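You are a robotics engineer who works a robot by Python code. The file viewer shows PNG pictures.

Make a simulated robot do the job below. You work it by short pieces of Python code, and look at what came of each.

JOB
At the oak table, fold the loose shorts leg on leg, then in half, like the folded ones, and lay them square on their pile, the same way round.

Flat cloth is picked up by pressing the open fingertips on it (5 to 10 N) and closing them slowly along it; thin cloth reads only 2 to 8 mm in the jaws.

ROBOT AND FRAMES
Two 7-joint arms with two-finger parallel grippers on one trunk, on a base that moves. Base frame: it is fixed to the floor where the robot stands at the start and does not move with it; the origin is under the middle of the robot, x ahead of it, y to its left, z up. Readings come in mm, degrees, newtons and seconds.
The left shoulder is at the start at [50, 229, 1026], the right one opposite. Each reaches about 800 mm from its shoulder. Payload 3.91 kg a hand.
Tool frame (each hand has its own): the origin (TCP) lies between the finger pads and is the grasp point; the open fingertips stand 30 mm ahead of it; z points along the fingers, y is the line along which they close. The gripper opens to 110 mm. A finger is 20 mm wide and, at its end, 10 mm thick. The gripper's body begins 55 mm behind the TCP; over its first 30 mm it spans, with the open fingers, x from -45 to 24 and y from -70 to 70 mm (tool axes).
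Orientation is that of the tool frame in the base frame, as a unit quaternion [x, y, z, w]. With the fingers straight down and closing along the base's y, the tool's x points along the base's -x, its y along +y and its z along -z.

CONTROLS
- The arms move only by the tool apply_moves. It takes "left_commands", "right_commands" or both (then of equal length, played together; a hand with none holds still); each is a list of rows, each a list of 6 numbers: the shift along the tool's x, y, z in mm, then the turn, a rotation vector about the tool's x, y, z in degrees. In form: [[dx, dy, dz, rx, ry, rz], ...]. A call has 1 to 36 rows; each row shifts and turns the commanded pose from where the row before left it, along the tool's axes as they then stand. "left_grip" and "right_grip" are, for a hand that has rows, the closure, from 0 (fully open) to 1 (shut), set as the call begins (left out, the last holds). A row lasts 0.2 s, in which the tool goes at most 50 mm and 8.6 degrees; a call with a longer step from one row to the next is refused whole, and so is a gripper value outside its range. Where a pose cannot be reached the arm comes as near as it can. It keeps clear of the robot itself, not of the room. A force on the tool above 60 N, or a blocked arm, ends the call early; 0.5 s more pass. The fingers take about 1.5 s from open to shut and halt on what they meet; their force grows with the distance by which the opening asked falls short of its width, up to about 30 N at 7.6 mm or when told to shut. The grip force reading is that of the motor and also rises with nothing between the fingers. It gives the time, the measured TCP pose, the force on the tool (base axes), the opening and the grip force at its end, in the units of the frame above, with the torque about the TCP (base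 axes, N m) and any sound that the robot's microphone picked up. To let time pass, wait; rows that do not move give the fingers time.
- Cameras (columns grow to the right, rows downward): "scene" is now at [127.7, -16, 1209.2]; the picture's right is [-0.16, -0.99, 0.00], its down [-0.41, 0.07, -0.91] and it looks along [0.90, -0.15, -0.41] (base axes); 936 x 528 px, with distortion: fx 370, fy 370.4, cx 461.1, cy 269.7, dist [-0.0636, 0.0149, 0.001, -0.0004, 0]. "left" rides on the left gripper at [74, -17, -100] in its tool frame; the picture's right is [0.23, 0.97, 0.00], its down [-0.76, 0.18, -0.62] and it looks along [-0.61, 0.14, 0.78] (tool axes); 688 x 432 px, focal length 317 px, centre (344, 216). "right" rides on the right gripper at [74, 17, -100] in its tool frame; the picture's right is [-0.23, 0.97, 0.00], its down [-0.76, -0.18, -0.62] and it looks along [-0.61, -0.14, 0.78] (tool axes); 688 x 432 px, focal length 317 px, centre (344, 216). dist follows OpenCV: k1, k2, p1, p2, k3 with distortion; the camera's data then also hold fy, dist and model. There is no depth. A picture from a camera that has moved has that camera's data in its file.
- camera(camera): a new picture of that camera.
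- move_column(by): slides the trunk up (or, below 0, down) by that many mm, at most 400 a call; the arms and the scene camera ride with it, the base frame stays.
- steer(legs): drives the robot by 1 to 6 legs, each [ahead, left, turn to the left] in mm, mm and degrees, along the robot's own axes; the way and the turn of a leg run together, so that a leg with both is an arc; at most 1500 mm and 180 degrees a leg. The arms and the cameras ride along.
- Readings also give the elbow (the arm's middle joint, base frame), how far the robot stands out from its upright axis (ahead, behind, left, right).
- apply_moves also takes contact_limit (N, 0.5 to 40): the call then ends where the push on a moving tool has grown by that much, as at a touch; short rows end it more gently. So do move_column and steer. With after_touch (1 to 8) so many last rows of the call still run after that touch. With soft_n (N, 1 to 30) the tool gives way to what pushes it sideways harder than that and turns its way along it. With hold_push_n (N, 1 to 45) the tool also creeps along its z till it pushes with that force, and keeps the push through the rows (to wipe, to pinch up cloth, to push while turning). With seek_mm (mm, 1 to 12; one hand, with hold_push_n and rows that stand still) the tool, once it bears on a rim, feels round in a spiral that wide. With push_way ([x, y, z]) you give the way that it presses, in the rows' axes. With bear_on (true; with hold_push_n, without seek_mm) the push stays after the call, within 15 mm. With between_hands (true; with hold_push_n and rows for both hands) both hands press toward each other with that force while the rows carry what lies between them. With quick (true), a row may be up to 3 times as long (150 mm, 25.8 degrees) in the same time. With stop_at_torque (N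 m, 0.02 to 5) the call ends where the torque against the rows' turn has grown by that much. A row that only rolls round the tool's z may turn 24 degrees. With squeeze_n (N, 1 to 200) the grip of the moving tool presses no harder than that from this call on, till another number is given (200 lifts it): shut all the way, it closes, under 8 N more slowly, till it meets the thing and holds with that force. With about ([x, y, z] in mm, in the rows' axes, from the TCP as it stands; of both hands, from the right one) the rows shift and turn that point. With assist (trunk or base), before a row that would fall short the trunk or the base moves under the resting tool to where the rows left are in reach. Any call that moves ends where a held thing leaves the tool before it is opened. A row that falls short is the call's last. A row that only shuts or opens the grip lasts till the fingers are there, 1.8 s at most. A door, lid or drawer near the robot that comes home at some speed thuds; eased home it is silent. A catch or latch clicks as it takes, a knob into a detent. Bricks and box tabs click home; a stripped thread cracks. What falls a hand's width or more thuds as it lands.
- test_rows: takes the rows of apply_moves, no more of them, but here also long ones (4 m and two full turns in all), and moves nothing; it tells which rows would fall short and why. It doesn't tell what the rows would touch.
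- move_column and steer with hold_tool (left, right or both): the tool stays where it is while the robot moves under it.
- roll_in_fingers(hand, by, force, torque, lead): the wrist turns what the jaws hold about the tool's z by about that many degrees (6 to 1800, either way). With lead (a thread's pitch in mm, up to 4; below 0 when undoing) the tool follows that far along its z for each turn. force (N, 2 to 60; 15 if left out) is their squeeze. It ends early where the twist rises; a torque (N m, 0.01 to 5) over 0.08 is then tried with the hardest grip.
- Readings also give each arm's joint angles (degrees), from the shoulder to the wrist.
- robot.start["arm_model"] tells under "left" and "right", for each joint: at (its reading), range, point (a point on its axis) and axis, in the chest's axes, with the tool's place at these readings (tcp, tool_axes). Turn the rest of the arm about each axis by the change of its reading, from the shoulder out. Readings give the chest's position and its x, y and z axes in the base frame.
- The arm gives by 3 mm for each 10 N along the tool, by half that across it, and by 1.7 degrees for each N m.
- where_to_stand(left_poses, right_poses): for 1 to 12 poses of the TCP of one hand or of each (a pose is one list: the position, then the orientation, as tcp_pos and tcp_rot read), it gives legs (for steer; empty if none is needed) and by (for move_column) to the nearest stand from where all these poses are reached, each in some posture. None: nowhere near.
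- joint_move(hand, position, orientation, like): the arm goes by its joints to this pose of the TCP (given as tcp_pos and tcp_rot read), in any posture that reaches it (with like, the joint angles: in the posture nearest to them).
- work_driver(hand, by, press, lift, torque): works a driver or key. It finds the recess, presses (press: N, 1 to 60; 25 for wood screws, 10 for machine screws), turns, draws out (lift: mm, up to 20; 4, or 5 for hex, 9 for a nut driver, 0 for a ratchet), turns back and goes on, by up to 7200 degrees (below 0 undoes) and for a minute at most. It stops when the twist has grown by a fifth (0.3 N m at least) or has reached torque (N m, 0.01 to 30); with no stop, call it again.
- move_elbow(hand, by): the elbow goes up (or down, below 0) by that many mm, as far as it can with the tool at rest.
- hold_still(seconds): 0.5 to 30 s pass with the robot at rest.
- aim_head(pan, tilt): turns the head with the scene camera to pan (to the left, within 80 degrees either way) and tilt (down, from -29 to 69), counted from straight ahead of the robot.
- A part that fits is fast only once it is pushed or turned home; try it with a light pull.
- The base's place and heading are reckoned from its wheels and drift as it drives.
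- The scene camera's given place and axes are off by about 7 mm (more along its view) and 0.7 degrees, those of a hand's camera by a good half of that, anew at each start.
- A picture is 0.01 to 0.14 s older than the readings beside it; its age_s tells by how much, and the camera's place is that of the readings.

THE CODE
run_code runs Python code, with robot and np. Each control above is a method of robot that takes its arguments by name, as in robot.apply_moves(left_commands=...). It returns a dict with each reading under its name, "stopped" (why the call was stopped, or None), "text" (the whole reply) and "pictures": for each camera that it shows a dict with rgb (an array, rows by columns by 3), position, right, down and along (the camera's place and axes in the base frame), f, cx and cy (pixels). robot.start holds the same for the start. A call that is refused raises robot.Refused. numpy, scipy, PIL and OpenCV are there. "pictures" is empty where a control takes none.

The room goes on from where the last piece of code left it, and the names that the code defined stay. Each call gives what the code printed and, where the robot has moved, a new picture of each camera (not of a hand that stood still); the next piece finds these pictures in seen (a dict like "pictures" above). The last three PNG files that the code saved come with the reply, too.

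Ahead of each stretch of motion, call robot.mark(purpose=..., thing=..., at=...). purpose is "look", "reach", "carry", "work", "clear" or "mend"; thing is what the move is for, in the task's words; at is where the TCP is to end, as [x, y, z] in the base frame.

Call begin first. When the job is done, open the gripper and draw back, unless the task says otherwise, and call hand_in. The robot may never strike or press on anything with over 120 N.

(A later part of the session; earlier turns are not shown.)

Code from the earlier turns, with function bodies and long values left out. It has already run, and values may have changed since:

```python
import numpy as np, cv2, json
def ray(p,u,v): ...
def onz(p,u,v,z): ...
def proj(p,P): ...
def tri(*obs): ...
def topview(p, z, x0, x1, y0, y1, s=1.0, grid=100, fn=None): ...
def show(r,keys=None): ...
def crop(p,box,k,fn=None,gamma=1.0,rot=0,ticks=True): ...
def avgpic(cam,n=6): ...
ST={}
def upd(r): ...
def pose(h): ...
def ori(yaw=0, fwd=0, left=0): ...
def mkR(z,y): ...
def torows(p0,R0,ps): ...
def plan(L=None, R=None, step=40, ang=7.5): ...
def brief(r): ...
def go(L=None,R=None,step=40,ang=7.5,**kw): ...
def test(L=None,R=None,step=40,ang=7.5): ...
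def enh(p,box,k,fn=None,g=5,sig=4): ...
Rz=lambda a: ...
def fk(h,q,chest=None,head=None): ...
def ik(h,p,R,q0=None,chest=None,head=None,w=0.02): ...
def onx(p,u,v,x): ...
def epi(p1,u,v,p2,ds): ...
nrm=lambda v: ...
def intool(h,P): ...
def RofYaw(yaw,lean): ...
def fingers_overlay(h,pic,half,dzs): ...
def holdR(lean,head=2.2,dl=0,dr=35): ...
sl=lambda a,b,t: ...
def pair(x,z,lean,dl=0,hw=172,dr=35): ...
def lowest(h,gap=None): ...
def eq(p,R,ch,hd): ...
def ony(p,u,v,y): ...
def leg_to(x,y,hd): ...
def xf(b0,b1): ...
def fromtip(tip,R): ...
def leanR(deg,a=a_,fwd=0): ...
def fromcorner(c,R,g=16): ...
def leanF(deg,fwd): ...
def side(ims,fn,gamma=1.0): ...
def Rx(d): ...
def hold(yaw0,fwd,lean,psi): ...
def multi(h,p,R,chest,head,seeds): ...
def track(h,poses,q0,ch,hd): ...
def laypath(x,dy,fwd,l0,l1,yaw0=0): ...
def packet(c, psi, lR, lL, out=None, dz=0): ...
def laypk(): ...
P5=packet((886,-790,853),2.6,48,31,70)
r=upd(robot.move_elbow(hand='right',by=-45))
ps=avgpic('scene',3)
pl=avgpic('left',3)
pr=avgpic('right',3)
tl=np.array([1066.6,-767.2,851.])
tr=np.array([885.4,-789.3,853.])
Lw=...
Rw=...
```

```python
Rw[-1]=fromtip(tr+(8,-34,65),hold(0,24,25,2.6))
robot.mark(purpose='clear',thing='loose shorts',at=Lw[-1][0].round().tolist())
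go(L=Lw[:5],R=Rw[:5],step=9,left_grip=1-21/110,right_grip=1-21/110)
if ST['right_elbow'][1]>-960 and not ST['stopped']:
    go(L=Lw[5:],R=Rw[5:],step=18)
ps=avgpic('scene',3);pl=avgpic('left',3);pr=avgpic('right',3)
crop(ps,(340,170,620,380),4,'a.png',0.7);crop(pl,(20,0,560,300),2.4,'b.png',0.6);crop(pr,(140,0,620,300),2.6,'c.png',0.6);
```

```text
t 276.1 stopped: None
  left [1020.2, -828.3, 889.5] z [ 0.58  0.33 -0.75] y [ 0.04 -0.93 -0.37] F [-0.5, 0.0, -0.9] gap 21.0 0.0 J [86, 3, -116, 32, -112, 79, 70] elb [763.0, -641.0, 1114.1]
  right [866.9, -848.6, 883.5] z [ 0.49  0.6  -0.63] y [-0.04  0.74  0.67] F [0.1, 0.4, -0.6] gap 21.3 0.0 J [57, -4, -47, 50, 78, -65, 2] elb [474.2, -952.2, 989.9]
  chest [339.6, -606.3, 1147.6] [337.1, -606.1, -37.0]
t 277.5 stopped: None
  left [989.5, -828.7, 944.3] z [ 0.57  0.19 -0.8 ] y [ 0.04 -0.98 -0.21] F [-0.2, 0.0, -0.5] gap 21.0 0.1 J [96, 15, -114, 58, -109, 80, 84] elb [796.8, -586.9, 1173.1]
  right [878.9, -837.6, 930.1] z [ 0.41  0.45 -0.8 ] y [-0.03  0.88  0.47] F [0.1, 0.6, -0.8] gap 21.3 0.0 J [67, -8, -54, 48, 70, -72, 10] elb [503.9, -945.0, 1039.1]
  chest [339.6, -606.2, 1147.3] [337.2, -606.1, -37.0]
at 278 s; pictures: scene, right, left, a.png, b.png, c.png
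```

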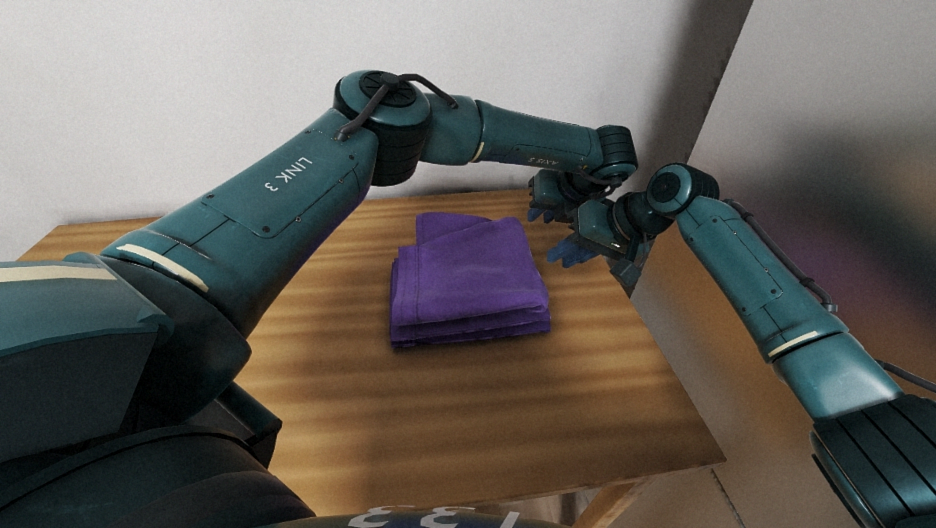

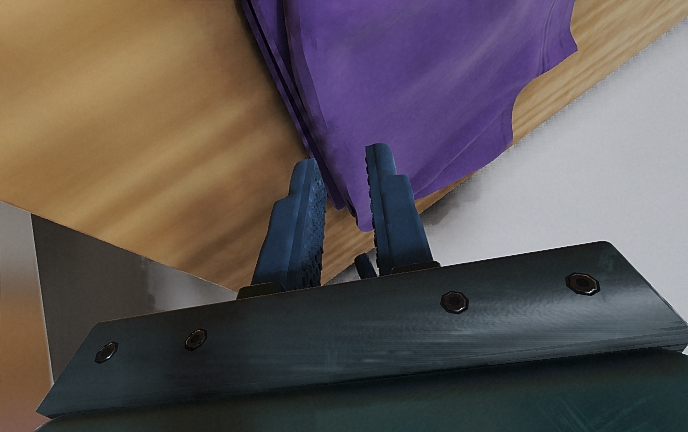

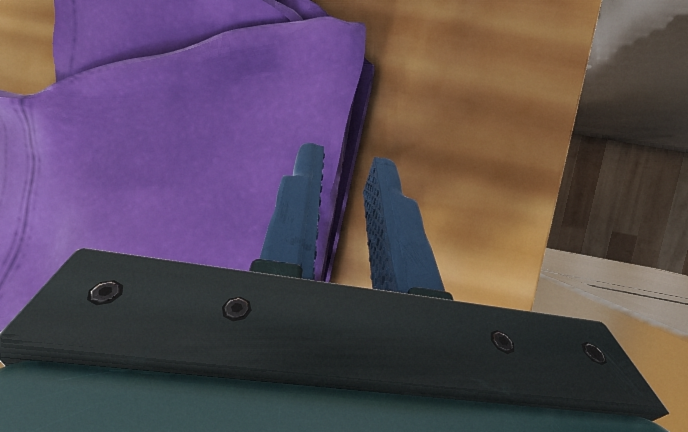

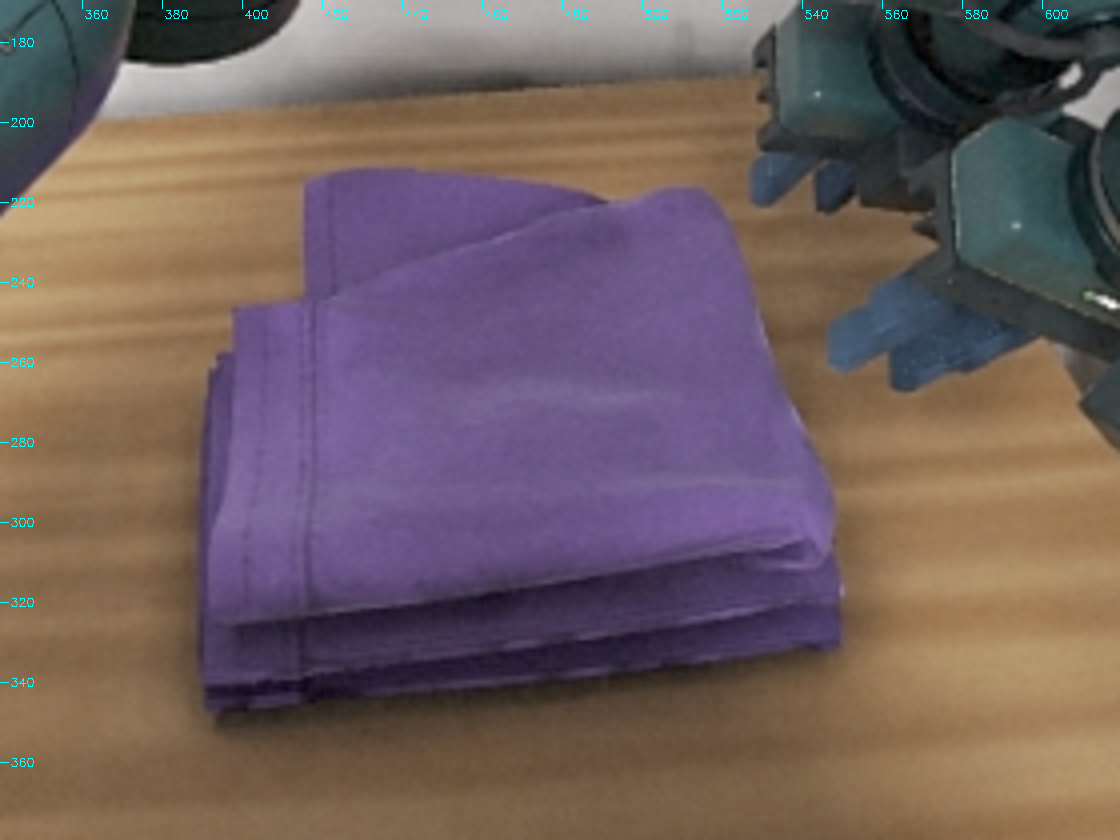

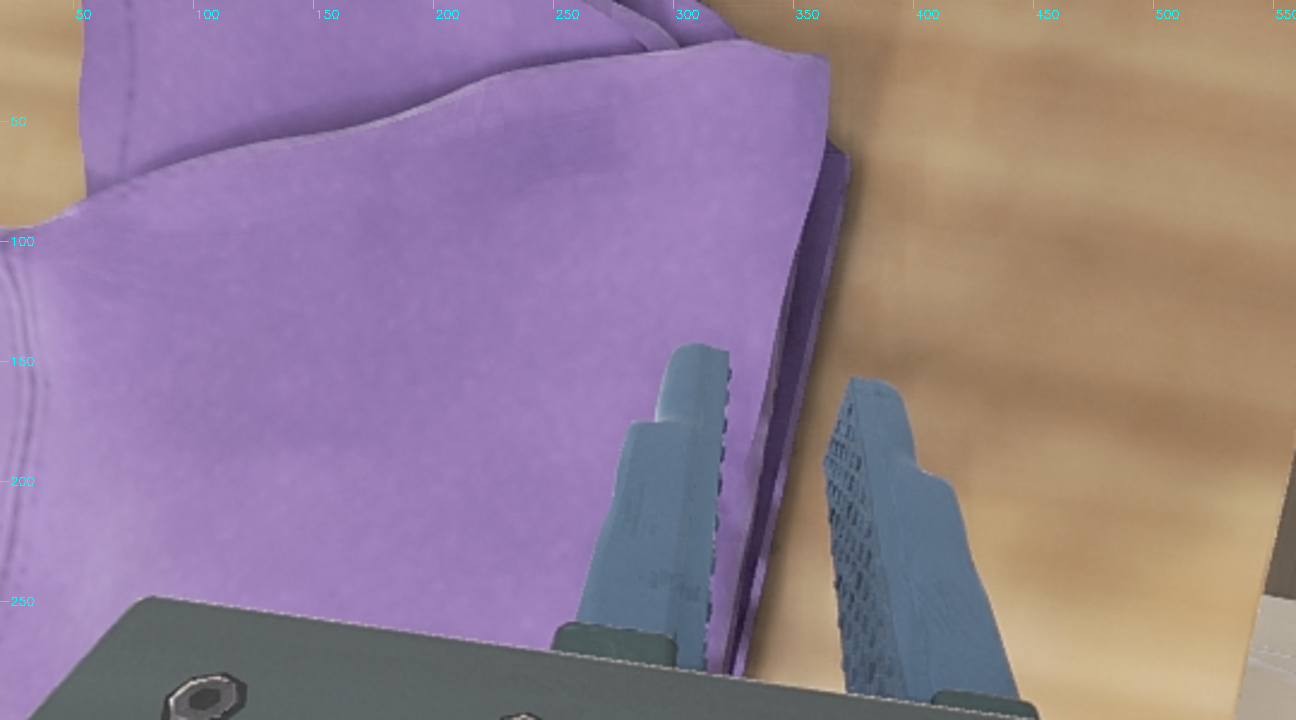

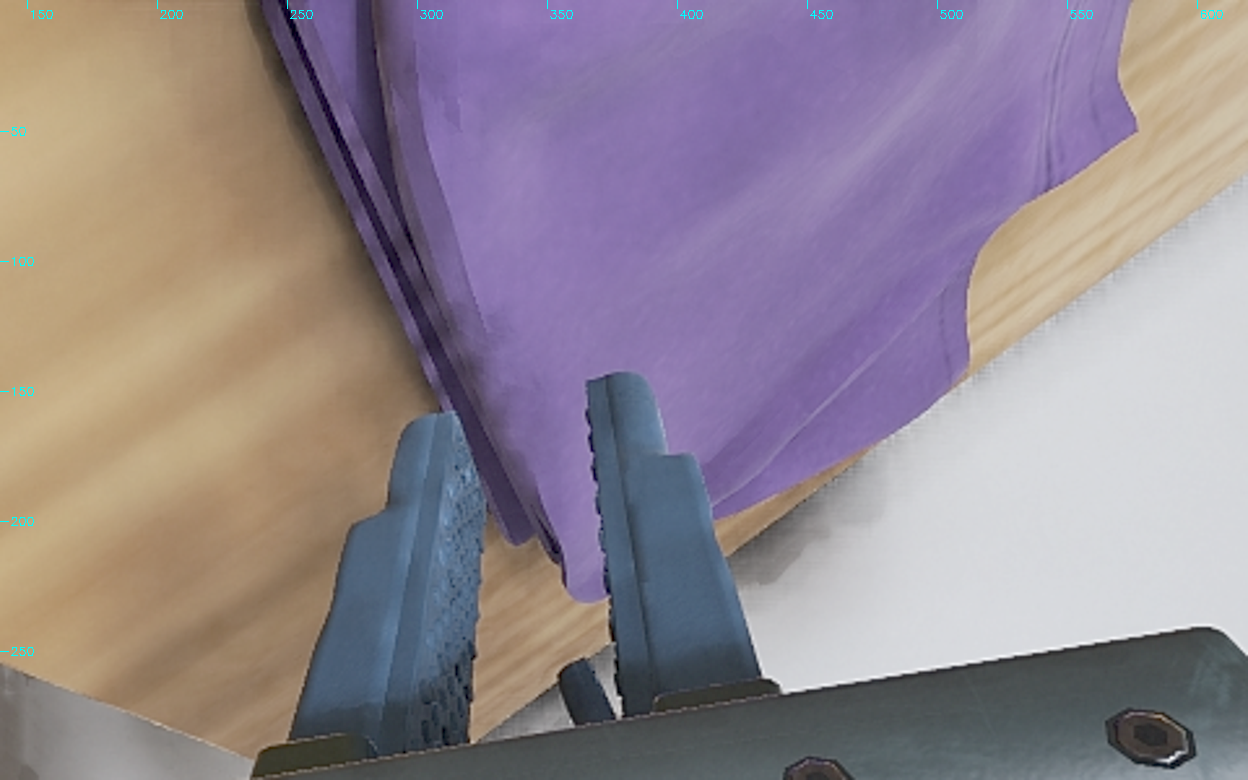

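```python
print('waist outer',tri((ps,398,247),(pr,577,50)))
print('hem outer',tri((ps,416,216),(pr,512,142)))
print('notch',tri((ps,415.5,244.5),(pl,56,83)),tri((ps,415.5,244.5),(pr,522,90)))
print('fold far',tri((ps,516,218),(pl,364,23)),tri((pl,364,23),(pr,364,231)))
print('fold near',onz(ps,545,311,845).round(),'waist near',onz(ps,394,326,845).round())
print('pile: waist near',onz(ps,391,341,832).round(),'fold near',onz(ps,549,318,832).round(),'waist outer',onz(ps,393,258,832).round())
side([topview(ps,852,790,1170,-860,-490,1.8,50),topview(pl,852,790,1170,-860,-490,1.8,50)],'t.png',0.7)
```

```text
waist outer (array([ 994.1, -563.1,  872. ]), [3.5, 3.5])
hem outer (array([1100.8, -595.2,  867.2]), [3.7, 3.7])
notch (array([1028.4, -595.1,  851.3]), [1.8, 1.8]) (array([1029.4, -593.9,  851.7]), [0.6, 0.6])
fold far (array([1110.5, -809.2,  848.5]), [2.2, 2.2]) (array([1115.4, -802.8,  841.5]), [3.6, 3.6])
fold near [ 843. -806.  845.] waist near [ 834. -560.  845.]
pile: waist near [ 814. -554.  832.] fold near [ 838. -813.  832.] waist outer [1017. -548.  832.]
at 278 s; pictures: t.png
```

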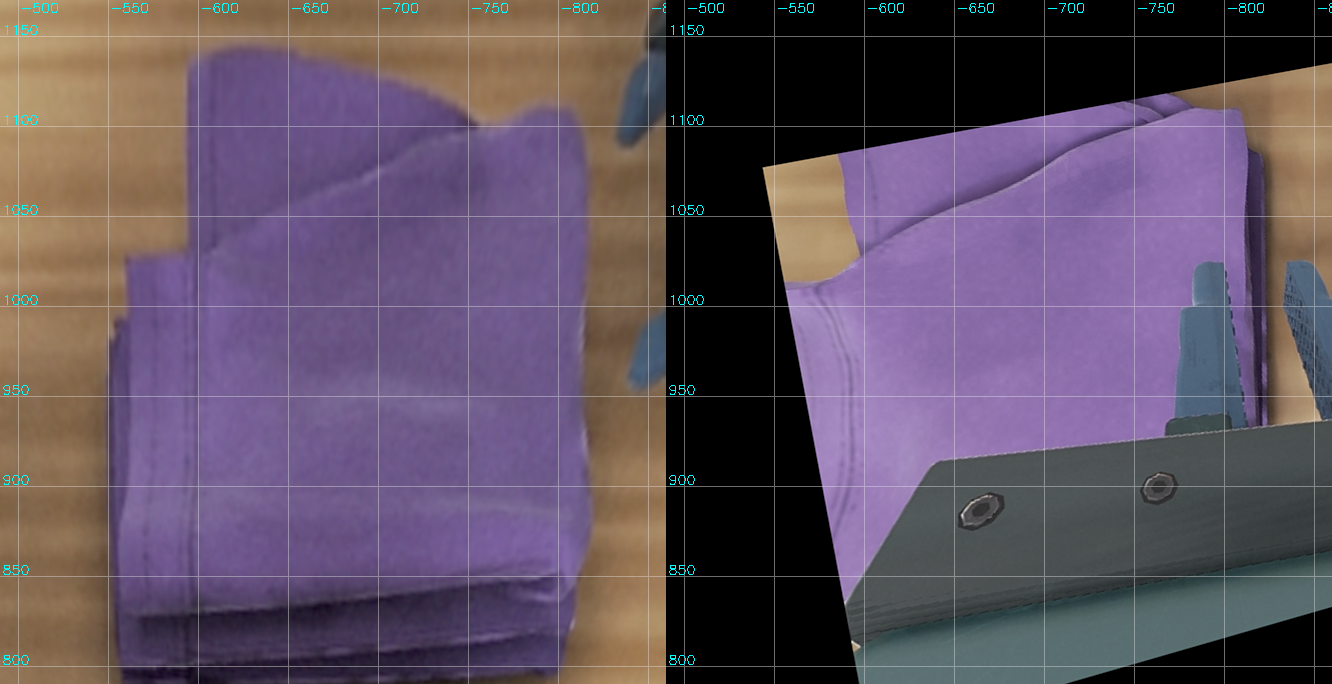

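```python
b0=ST['robot x, y, heading'];B=(290,-410,-18);T=xf(b0,B)
def camof(h,p,R):
    m={'left':([74,-17,-100],[0.23,0.97,0],[-0.76,0.18,-0.62],[-0.61,0.14,0.78]),'right':([74,17,-100],[-0.23,0.97,0],[-0.76,-0.18,-0.62],[-0.61,-0.14,0.78])}[h]
    return dict(position=p+R.apply(m[0]),right=R.apply(m[1]),down=R.apply(m[2]),along=R.apply(m[3]),f=317,cx=344,cy=216)
pts=[(1110,-595,850),(1010,-550,850),(830,-555,850),(1110,-810,845)]
for tip,f,l in [((1020,-815,960),35,-10),((1030,-800,960),40,-20),((1030,-800,950),45,-25)]:
    a=fromtip(tip,hold(180,f,l,2.6));c=camof('left',*T(*a));print(tip,f,l,c['position'].round(),proj(c,pts).round().tolist(),ik('left',*a))
for tip,f,l in [((895,-815,960),20,10),((895,-815,960),15,0)]:
    a=fromtip(tip,hold(0,f,l,2.6));c=camof('right',*T(*a));q=ik('right',*a);print(tip,f,l,c['position'].round(),proj(c,pts).round().tolist(),q,fk('right',q[0])[2][3].round())
```

```text
(1020, -815, 960) 35 -10 [ 975. -351. 1104.] [[529.0, 201.0], [450.0, 265.0], [357.0, 434.0], [632.0, 292.0]] (array([ 100.,   31., -109.,   77., -114.,   69.,   96.]), 0.0, 0.0)
(1030, -800, 960) 40 -20 [ 959. -316. 1092.] [[487.0, 221.0], [425.0, 282.0], [344.0, 460.0], [565.0, 297.0]] (array([  98.,   39., -107.,   86., -127.,   63.,  108.]), 0.0, 0.0)
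(1030, -800, 950) 45 -25 [ 943. -311. 1074.] [[471.0, 233.0], [415.0, 295.0], [336.0, 495.0], [541.0, 309.0]] (array([  94.,   41., -106.,   90., -138.,   62.,  118.]), 0.0, 0.0)
(895, -815, 960) 20 10 [ 779. -468. 1058.] [[140.0, 255.0], [156.0, 191.0], [-2.0, -93.0], [-126.0, 285.0]] (array([ 79., -15., -60.,  44.,  64., -82.,  15.]), 0.0, 0.0) [ 533. -917. 1101.]
(895, -815, 960) 15 0 [ 781. -449. 1066.] [[164.0, 232.0], [185.0, 173.0], [81.0, -96.0], [-55.0, 221.0]] (array([ 87., -22., -73.,  32.,  70., -83.,  13.]), 0.0, 0.0) [ 546. -881. 1138.]
at 278 s; pictures: none, as the robot has not moved
```

```python
aL=fromtip((1035,-805,965),hold(180,32,-10,2.6));aR=fromtip((880,-812,965),hold(0,20,6,2.6))
txt=robot.test_rows(**plan([aL],[aR],20,6))['text'];print(txt)
if 'short' not in txt:
    robot.mark(purpose='clear',thing='loose shorts',at=T(*aL)[0].round().tolist())
    go(L=[aL],R=[aR],step=14,ang=4,left_grip=0,right_grip=0)
    r=upd(robot.steer(legs=[leg_to(*B)]));brief(r)
    upd(robot.aim_head(pan=-3,tilt=40))
    ps=avgpic('scene',4);pl=avgpic('left',4);pr=avgpic('right',4)
    crop(pl,(380,120,688,340),4,'b.png',0.6);crop(pr,(0,60,320,320),3.6,'c.png',0.6)
```

```text
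every row is in reach
t 279.4 stopped: None
  left [1018.9, -801.8, 989.8] z [ 0.54 -0.12 -0.84] y [ 0.04 -0.98  0.17] F [-0.3, 0.4, -0.8] gap 109.5 0.0 J [100, 32, -108, 73, -110, 68, 89] elb [822.0, -496.0, 1190.0]
  right [869.1, -815.8, 993.7] z [ 0.34  0.11 -0.93] y [-0.04  0.99  0.11] F [0.4, 0.8, -0.7] gap 109.9 0.1 J [79, -13, -62, 52, 61, -85, 20] elb [528.0, -928.1, 1098.0]
  chest [339.5, -606.3, 1147.3] [337.1, -606.2, -37.0]
t 281.4 stopped: None
  left [999.1, -367.4, 990.0] z [ 0.55  0.07 -0.83] y [ 0.37 -0.91  0.17] F [-0.2, -0.1, -0.6] gap 109.5 0.1 J [100, 32, -108, 73, -110, 68, 90] elb [712.0, -144.0, 1191.1]
  right [864.2, -431.0, 993.2] z [ 0.28  0.22 -0.93] y [-0.37  0.92  0.11] F [-0.5, 1.0, -0.6] gap 109.9 0.1 J [79, -13, -62, 52, 61, -85, 20] elb [580.1, -649.9, 1097.0]
  chest [294.5, -410.7, 1147.1] [295.1, -412.1, -17.6]
at 283 s; pictures: scene, right, left, b.png, c.png
```

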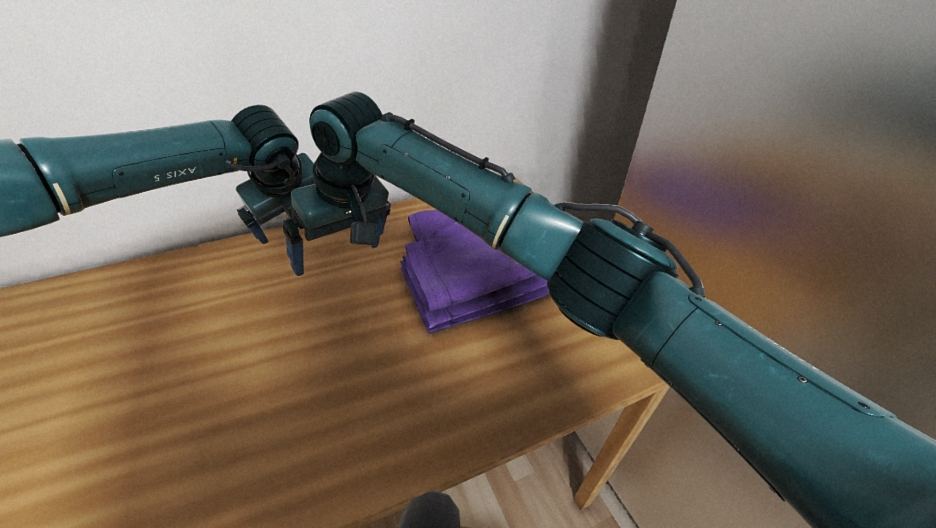

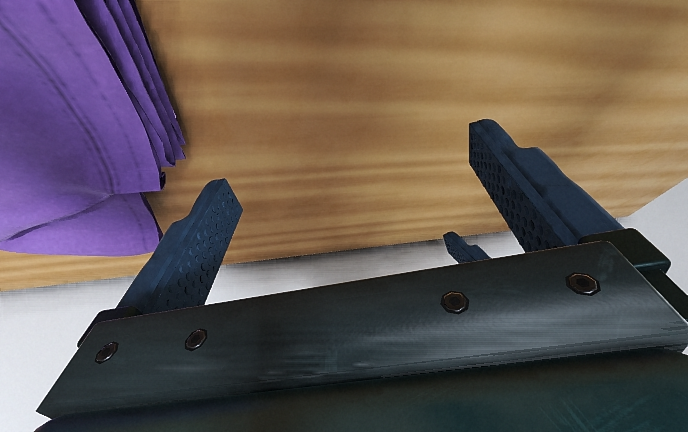

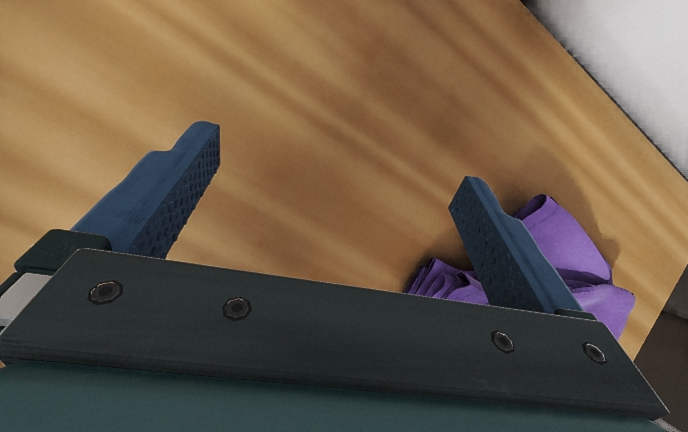

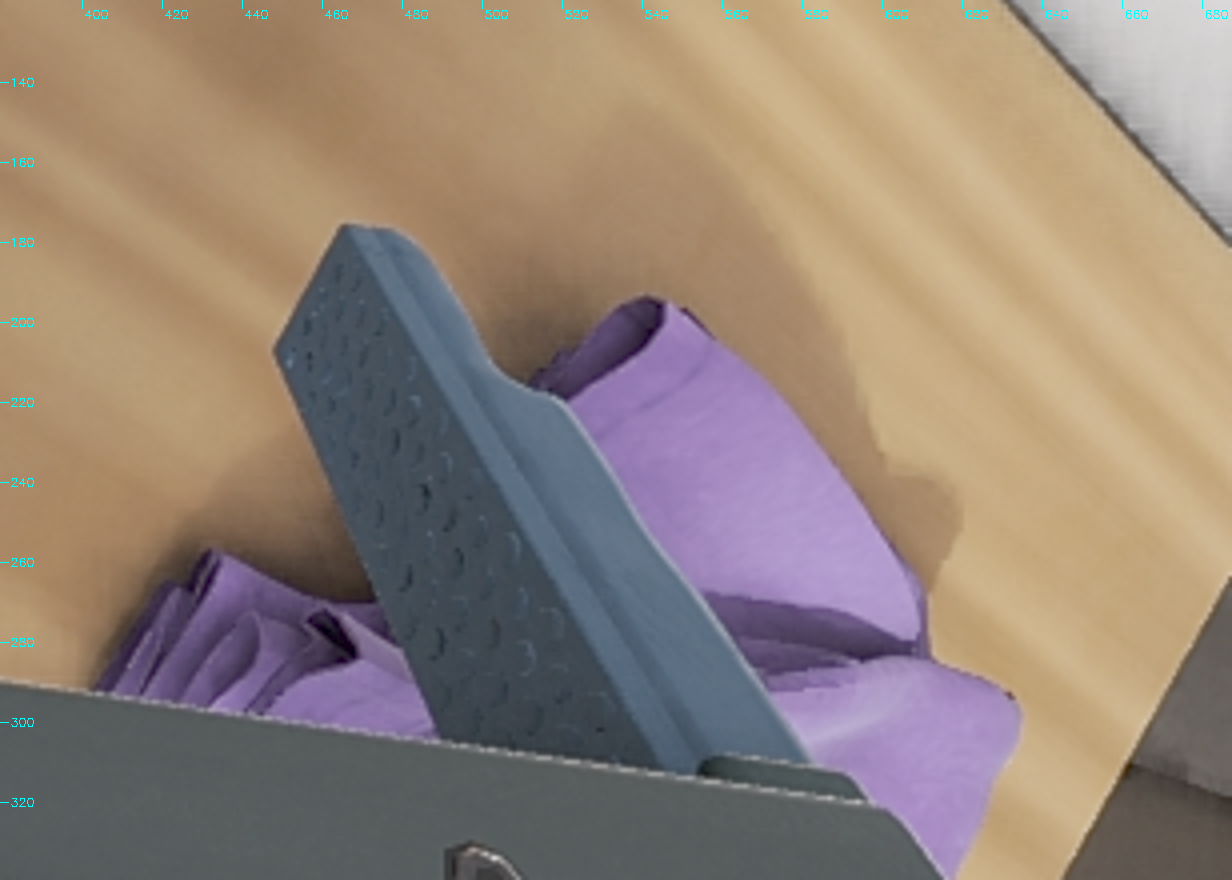

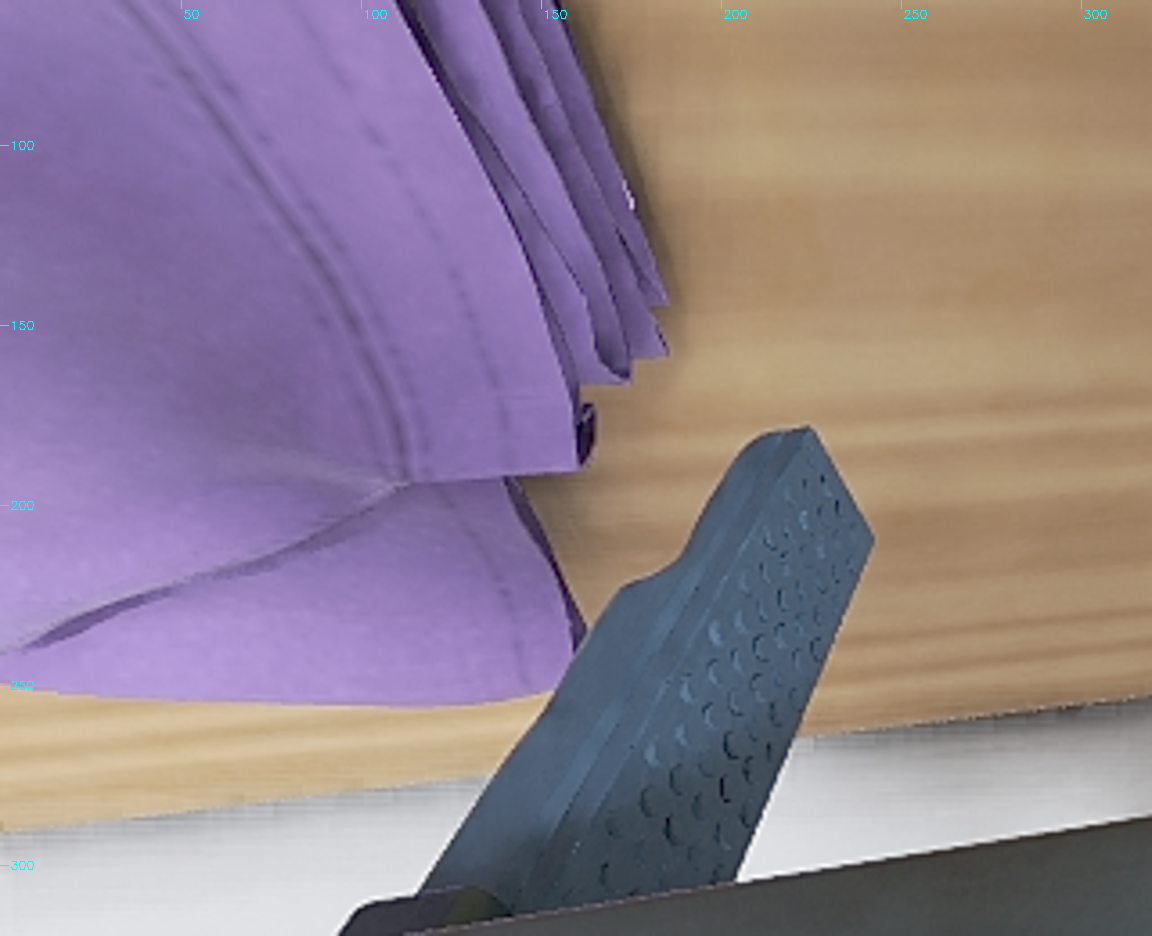

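```python
crop(ps,(385,195,505,345),7,'a.png',0.6)
crop(pl,(490,175,590,250),11,'b.png',0.45)
print('loop top',tri((pl,546,196),(ps,409,217)),tri((pl,546,196),(pr,156,251)),tri((pl,541,208),(pr,158,238)))
print('waist top corner',tri((pl,467,284),(pr,160,190)),tri((ps,406,244),(pr,160,190)))
print('pile waist corners',tri((pl,432,257),(pr,185,158)),tri((pl,420,266),(pr,184,143)),'our lower waist',tri((pl,443,274),(pr,174,165)))
print('fold far',onz(pl,634,296,848).round())
```

```text
loop top (array([1130.6, -592.3,  852. ]), [0.3, 0.3]) (array([1130.2, -591.5,  853.2]), [0.0, 0.0]) (array([1114.8, -589. ,  850.2]), [5.9, 5.9])
waist top corner (array([1007. , -552.6,  863.1]), [1.5, 1.5]) (array([1019.7, -557.4,  855.3]), [3.5, 3.5])
pile waist corners (array([1013.7, -536.9,  816.5]), [0.8, 0.8]) (array([ 998.8, -534.6,  810.7]), [0.3, 0.3]) our lower waist (array([1003.4, -543.3,  836.8]), [2.0, 2.0])
fold far [1112. -804.  848.]
at 283 s; pictures: a.png, b.png
```

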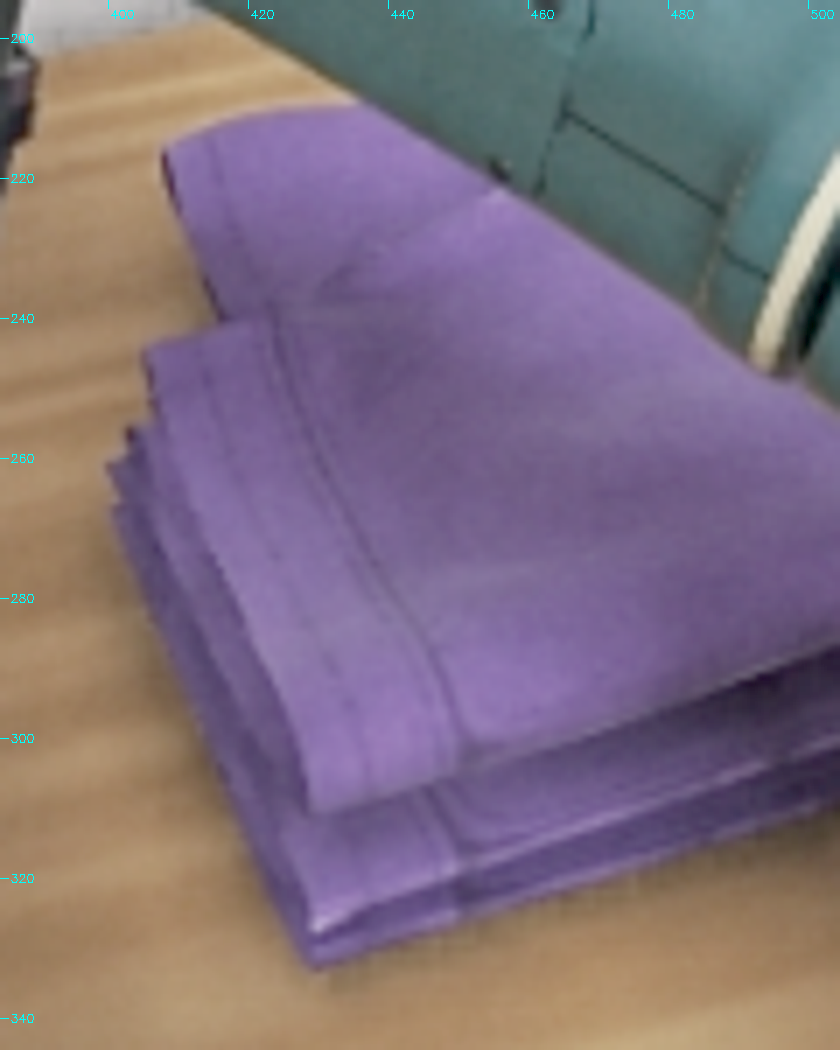

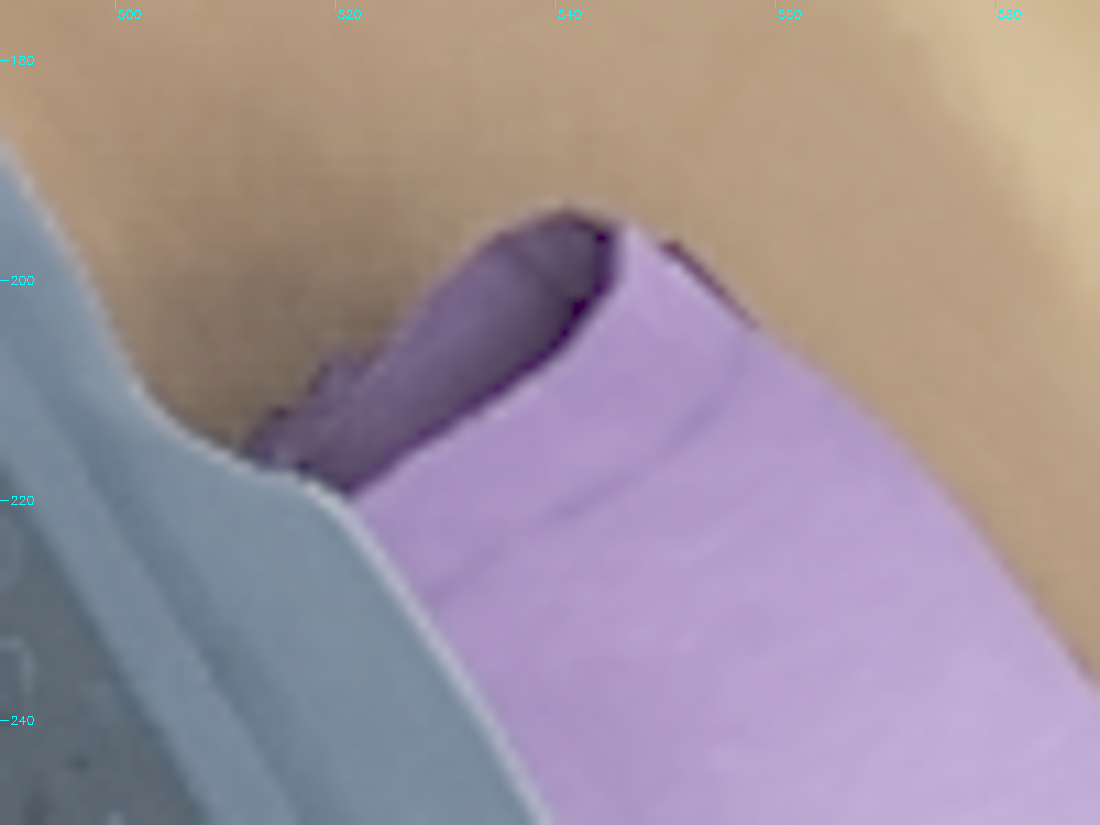

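```python
b0=ST['robot x, y, heading'];B=(130,-380,-17.6);T=xf(b0,B)
robot.mark(purpose='clear',thing='loose shorts',at=T(*pose('left'))[0].round().tolist())
r=upd(robot.steer(legs=[leg_to(*B)]));brief(r)
ps=avgpic('scene',4);crop(ps,(360,150,580,310),5,'a.png',0.7);
```

```text
t 284.6 stopped: None
  left [832.5, -331.8, 990.6] z [ 0.55  0.07 -0.83] y [ 0.37 -0.91  0.17] F [-0.5, 0.3, -0.4] gap 109.5 0.0 J [100, 32, -108, 73, -110, 68, 90] elb [544.9, -110.8, 1191.0]
  right [697.7, -396.4, 993.8] z [ 0.28  0.22 -0.93] y [-0.38  0.92  0.11] F [0.1, 0.3, -0.5] gap 109.9 0.0 J [79, -13, -62, 52, 61, -85, 20] elb [415.2, -616.9, 1097.2]
  chest [127.8, -378.7, 1147.3] [129.3, -381.6, -17.3]
at 285 s; pictures: scene, right, left, a.png
```

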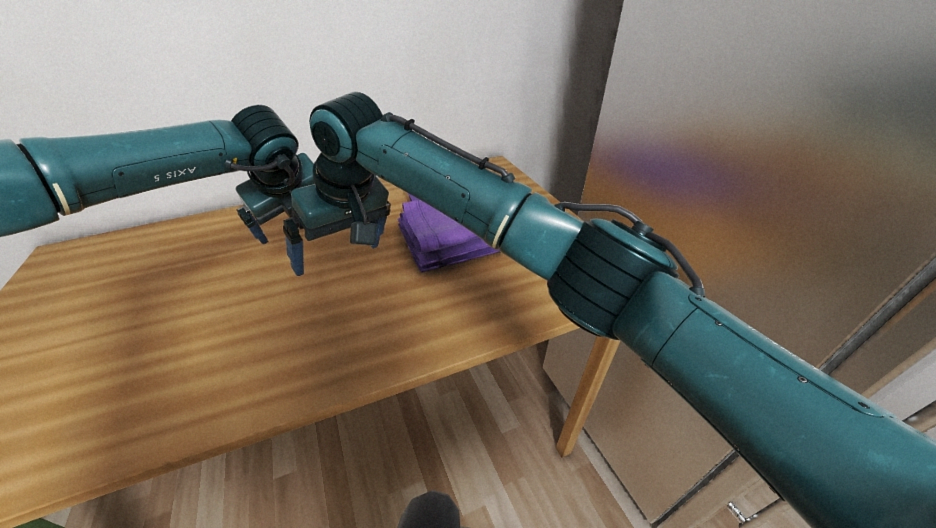

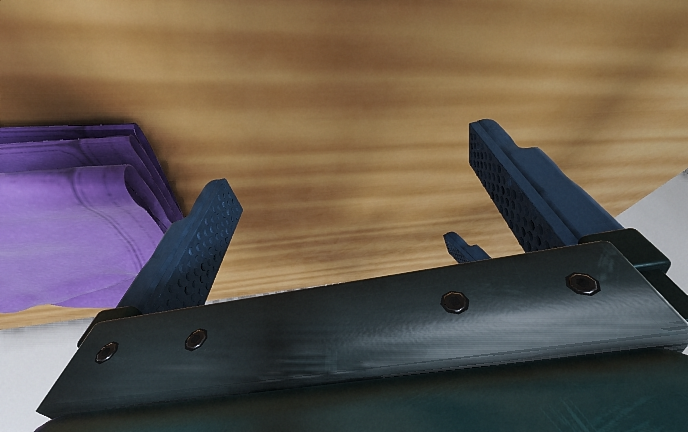

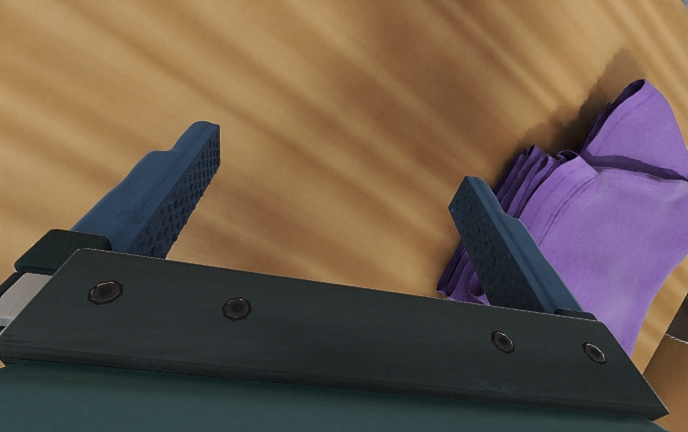

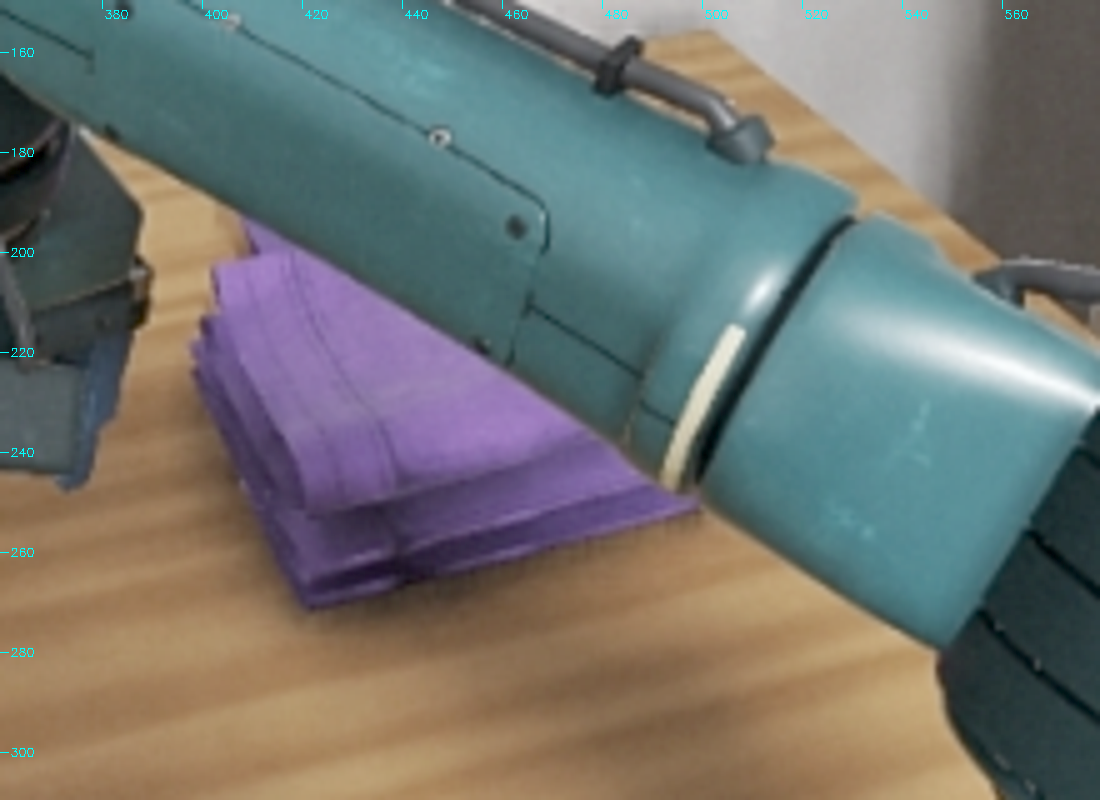

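Request:
hand_in()

```text
Handed in.
```

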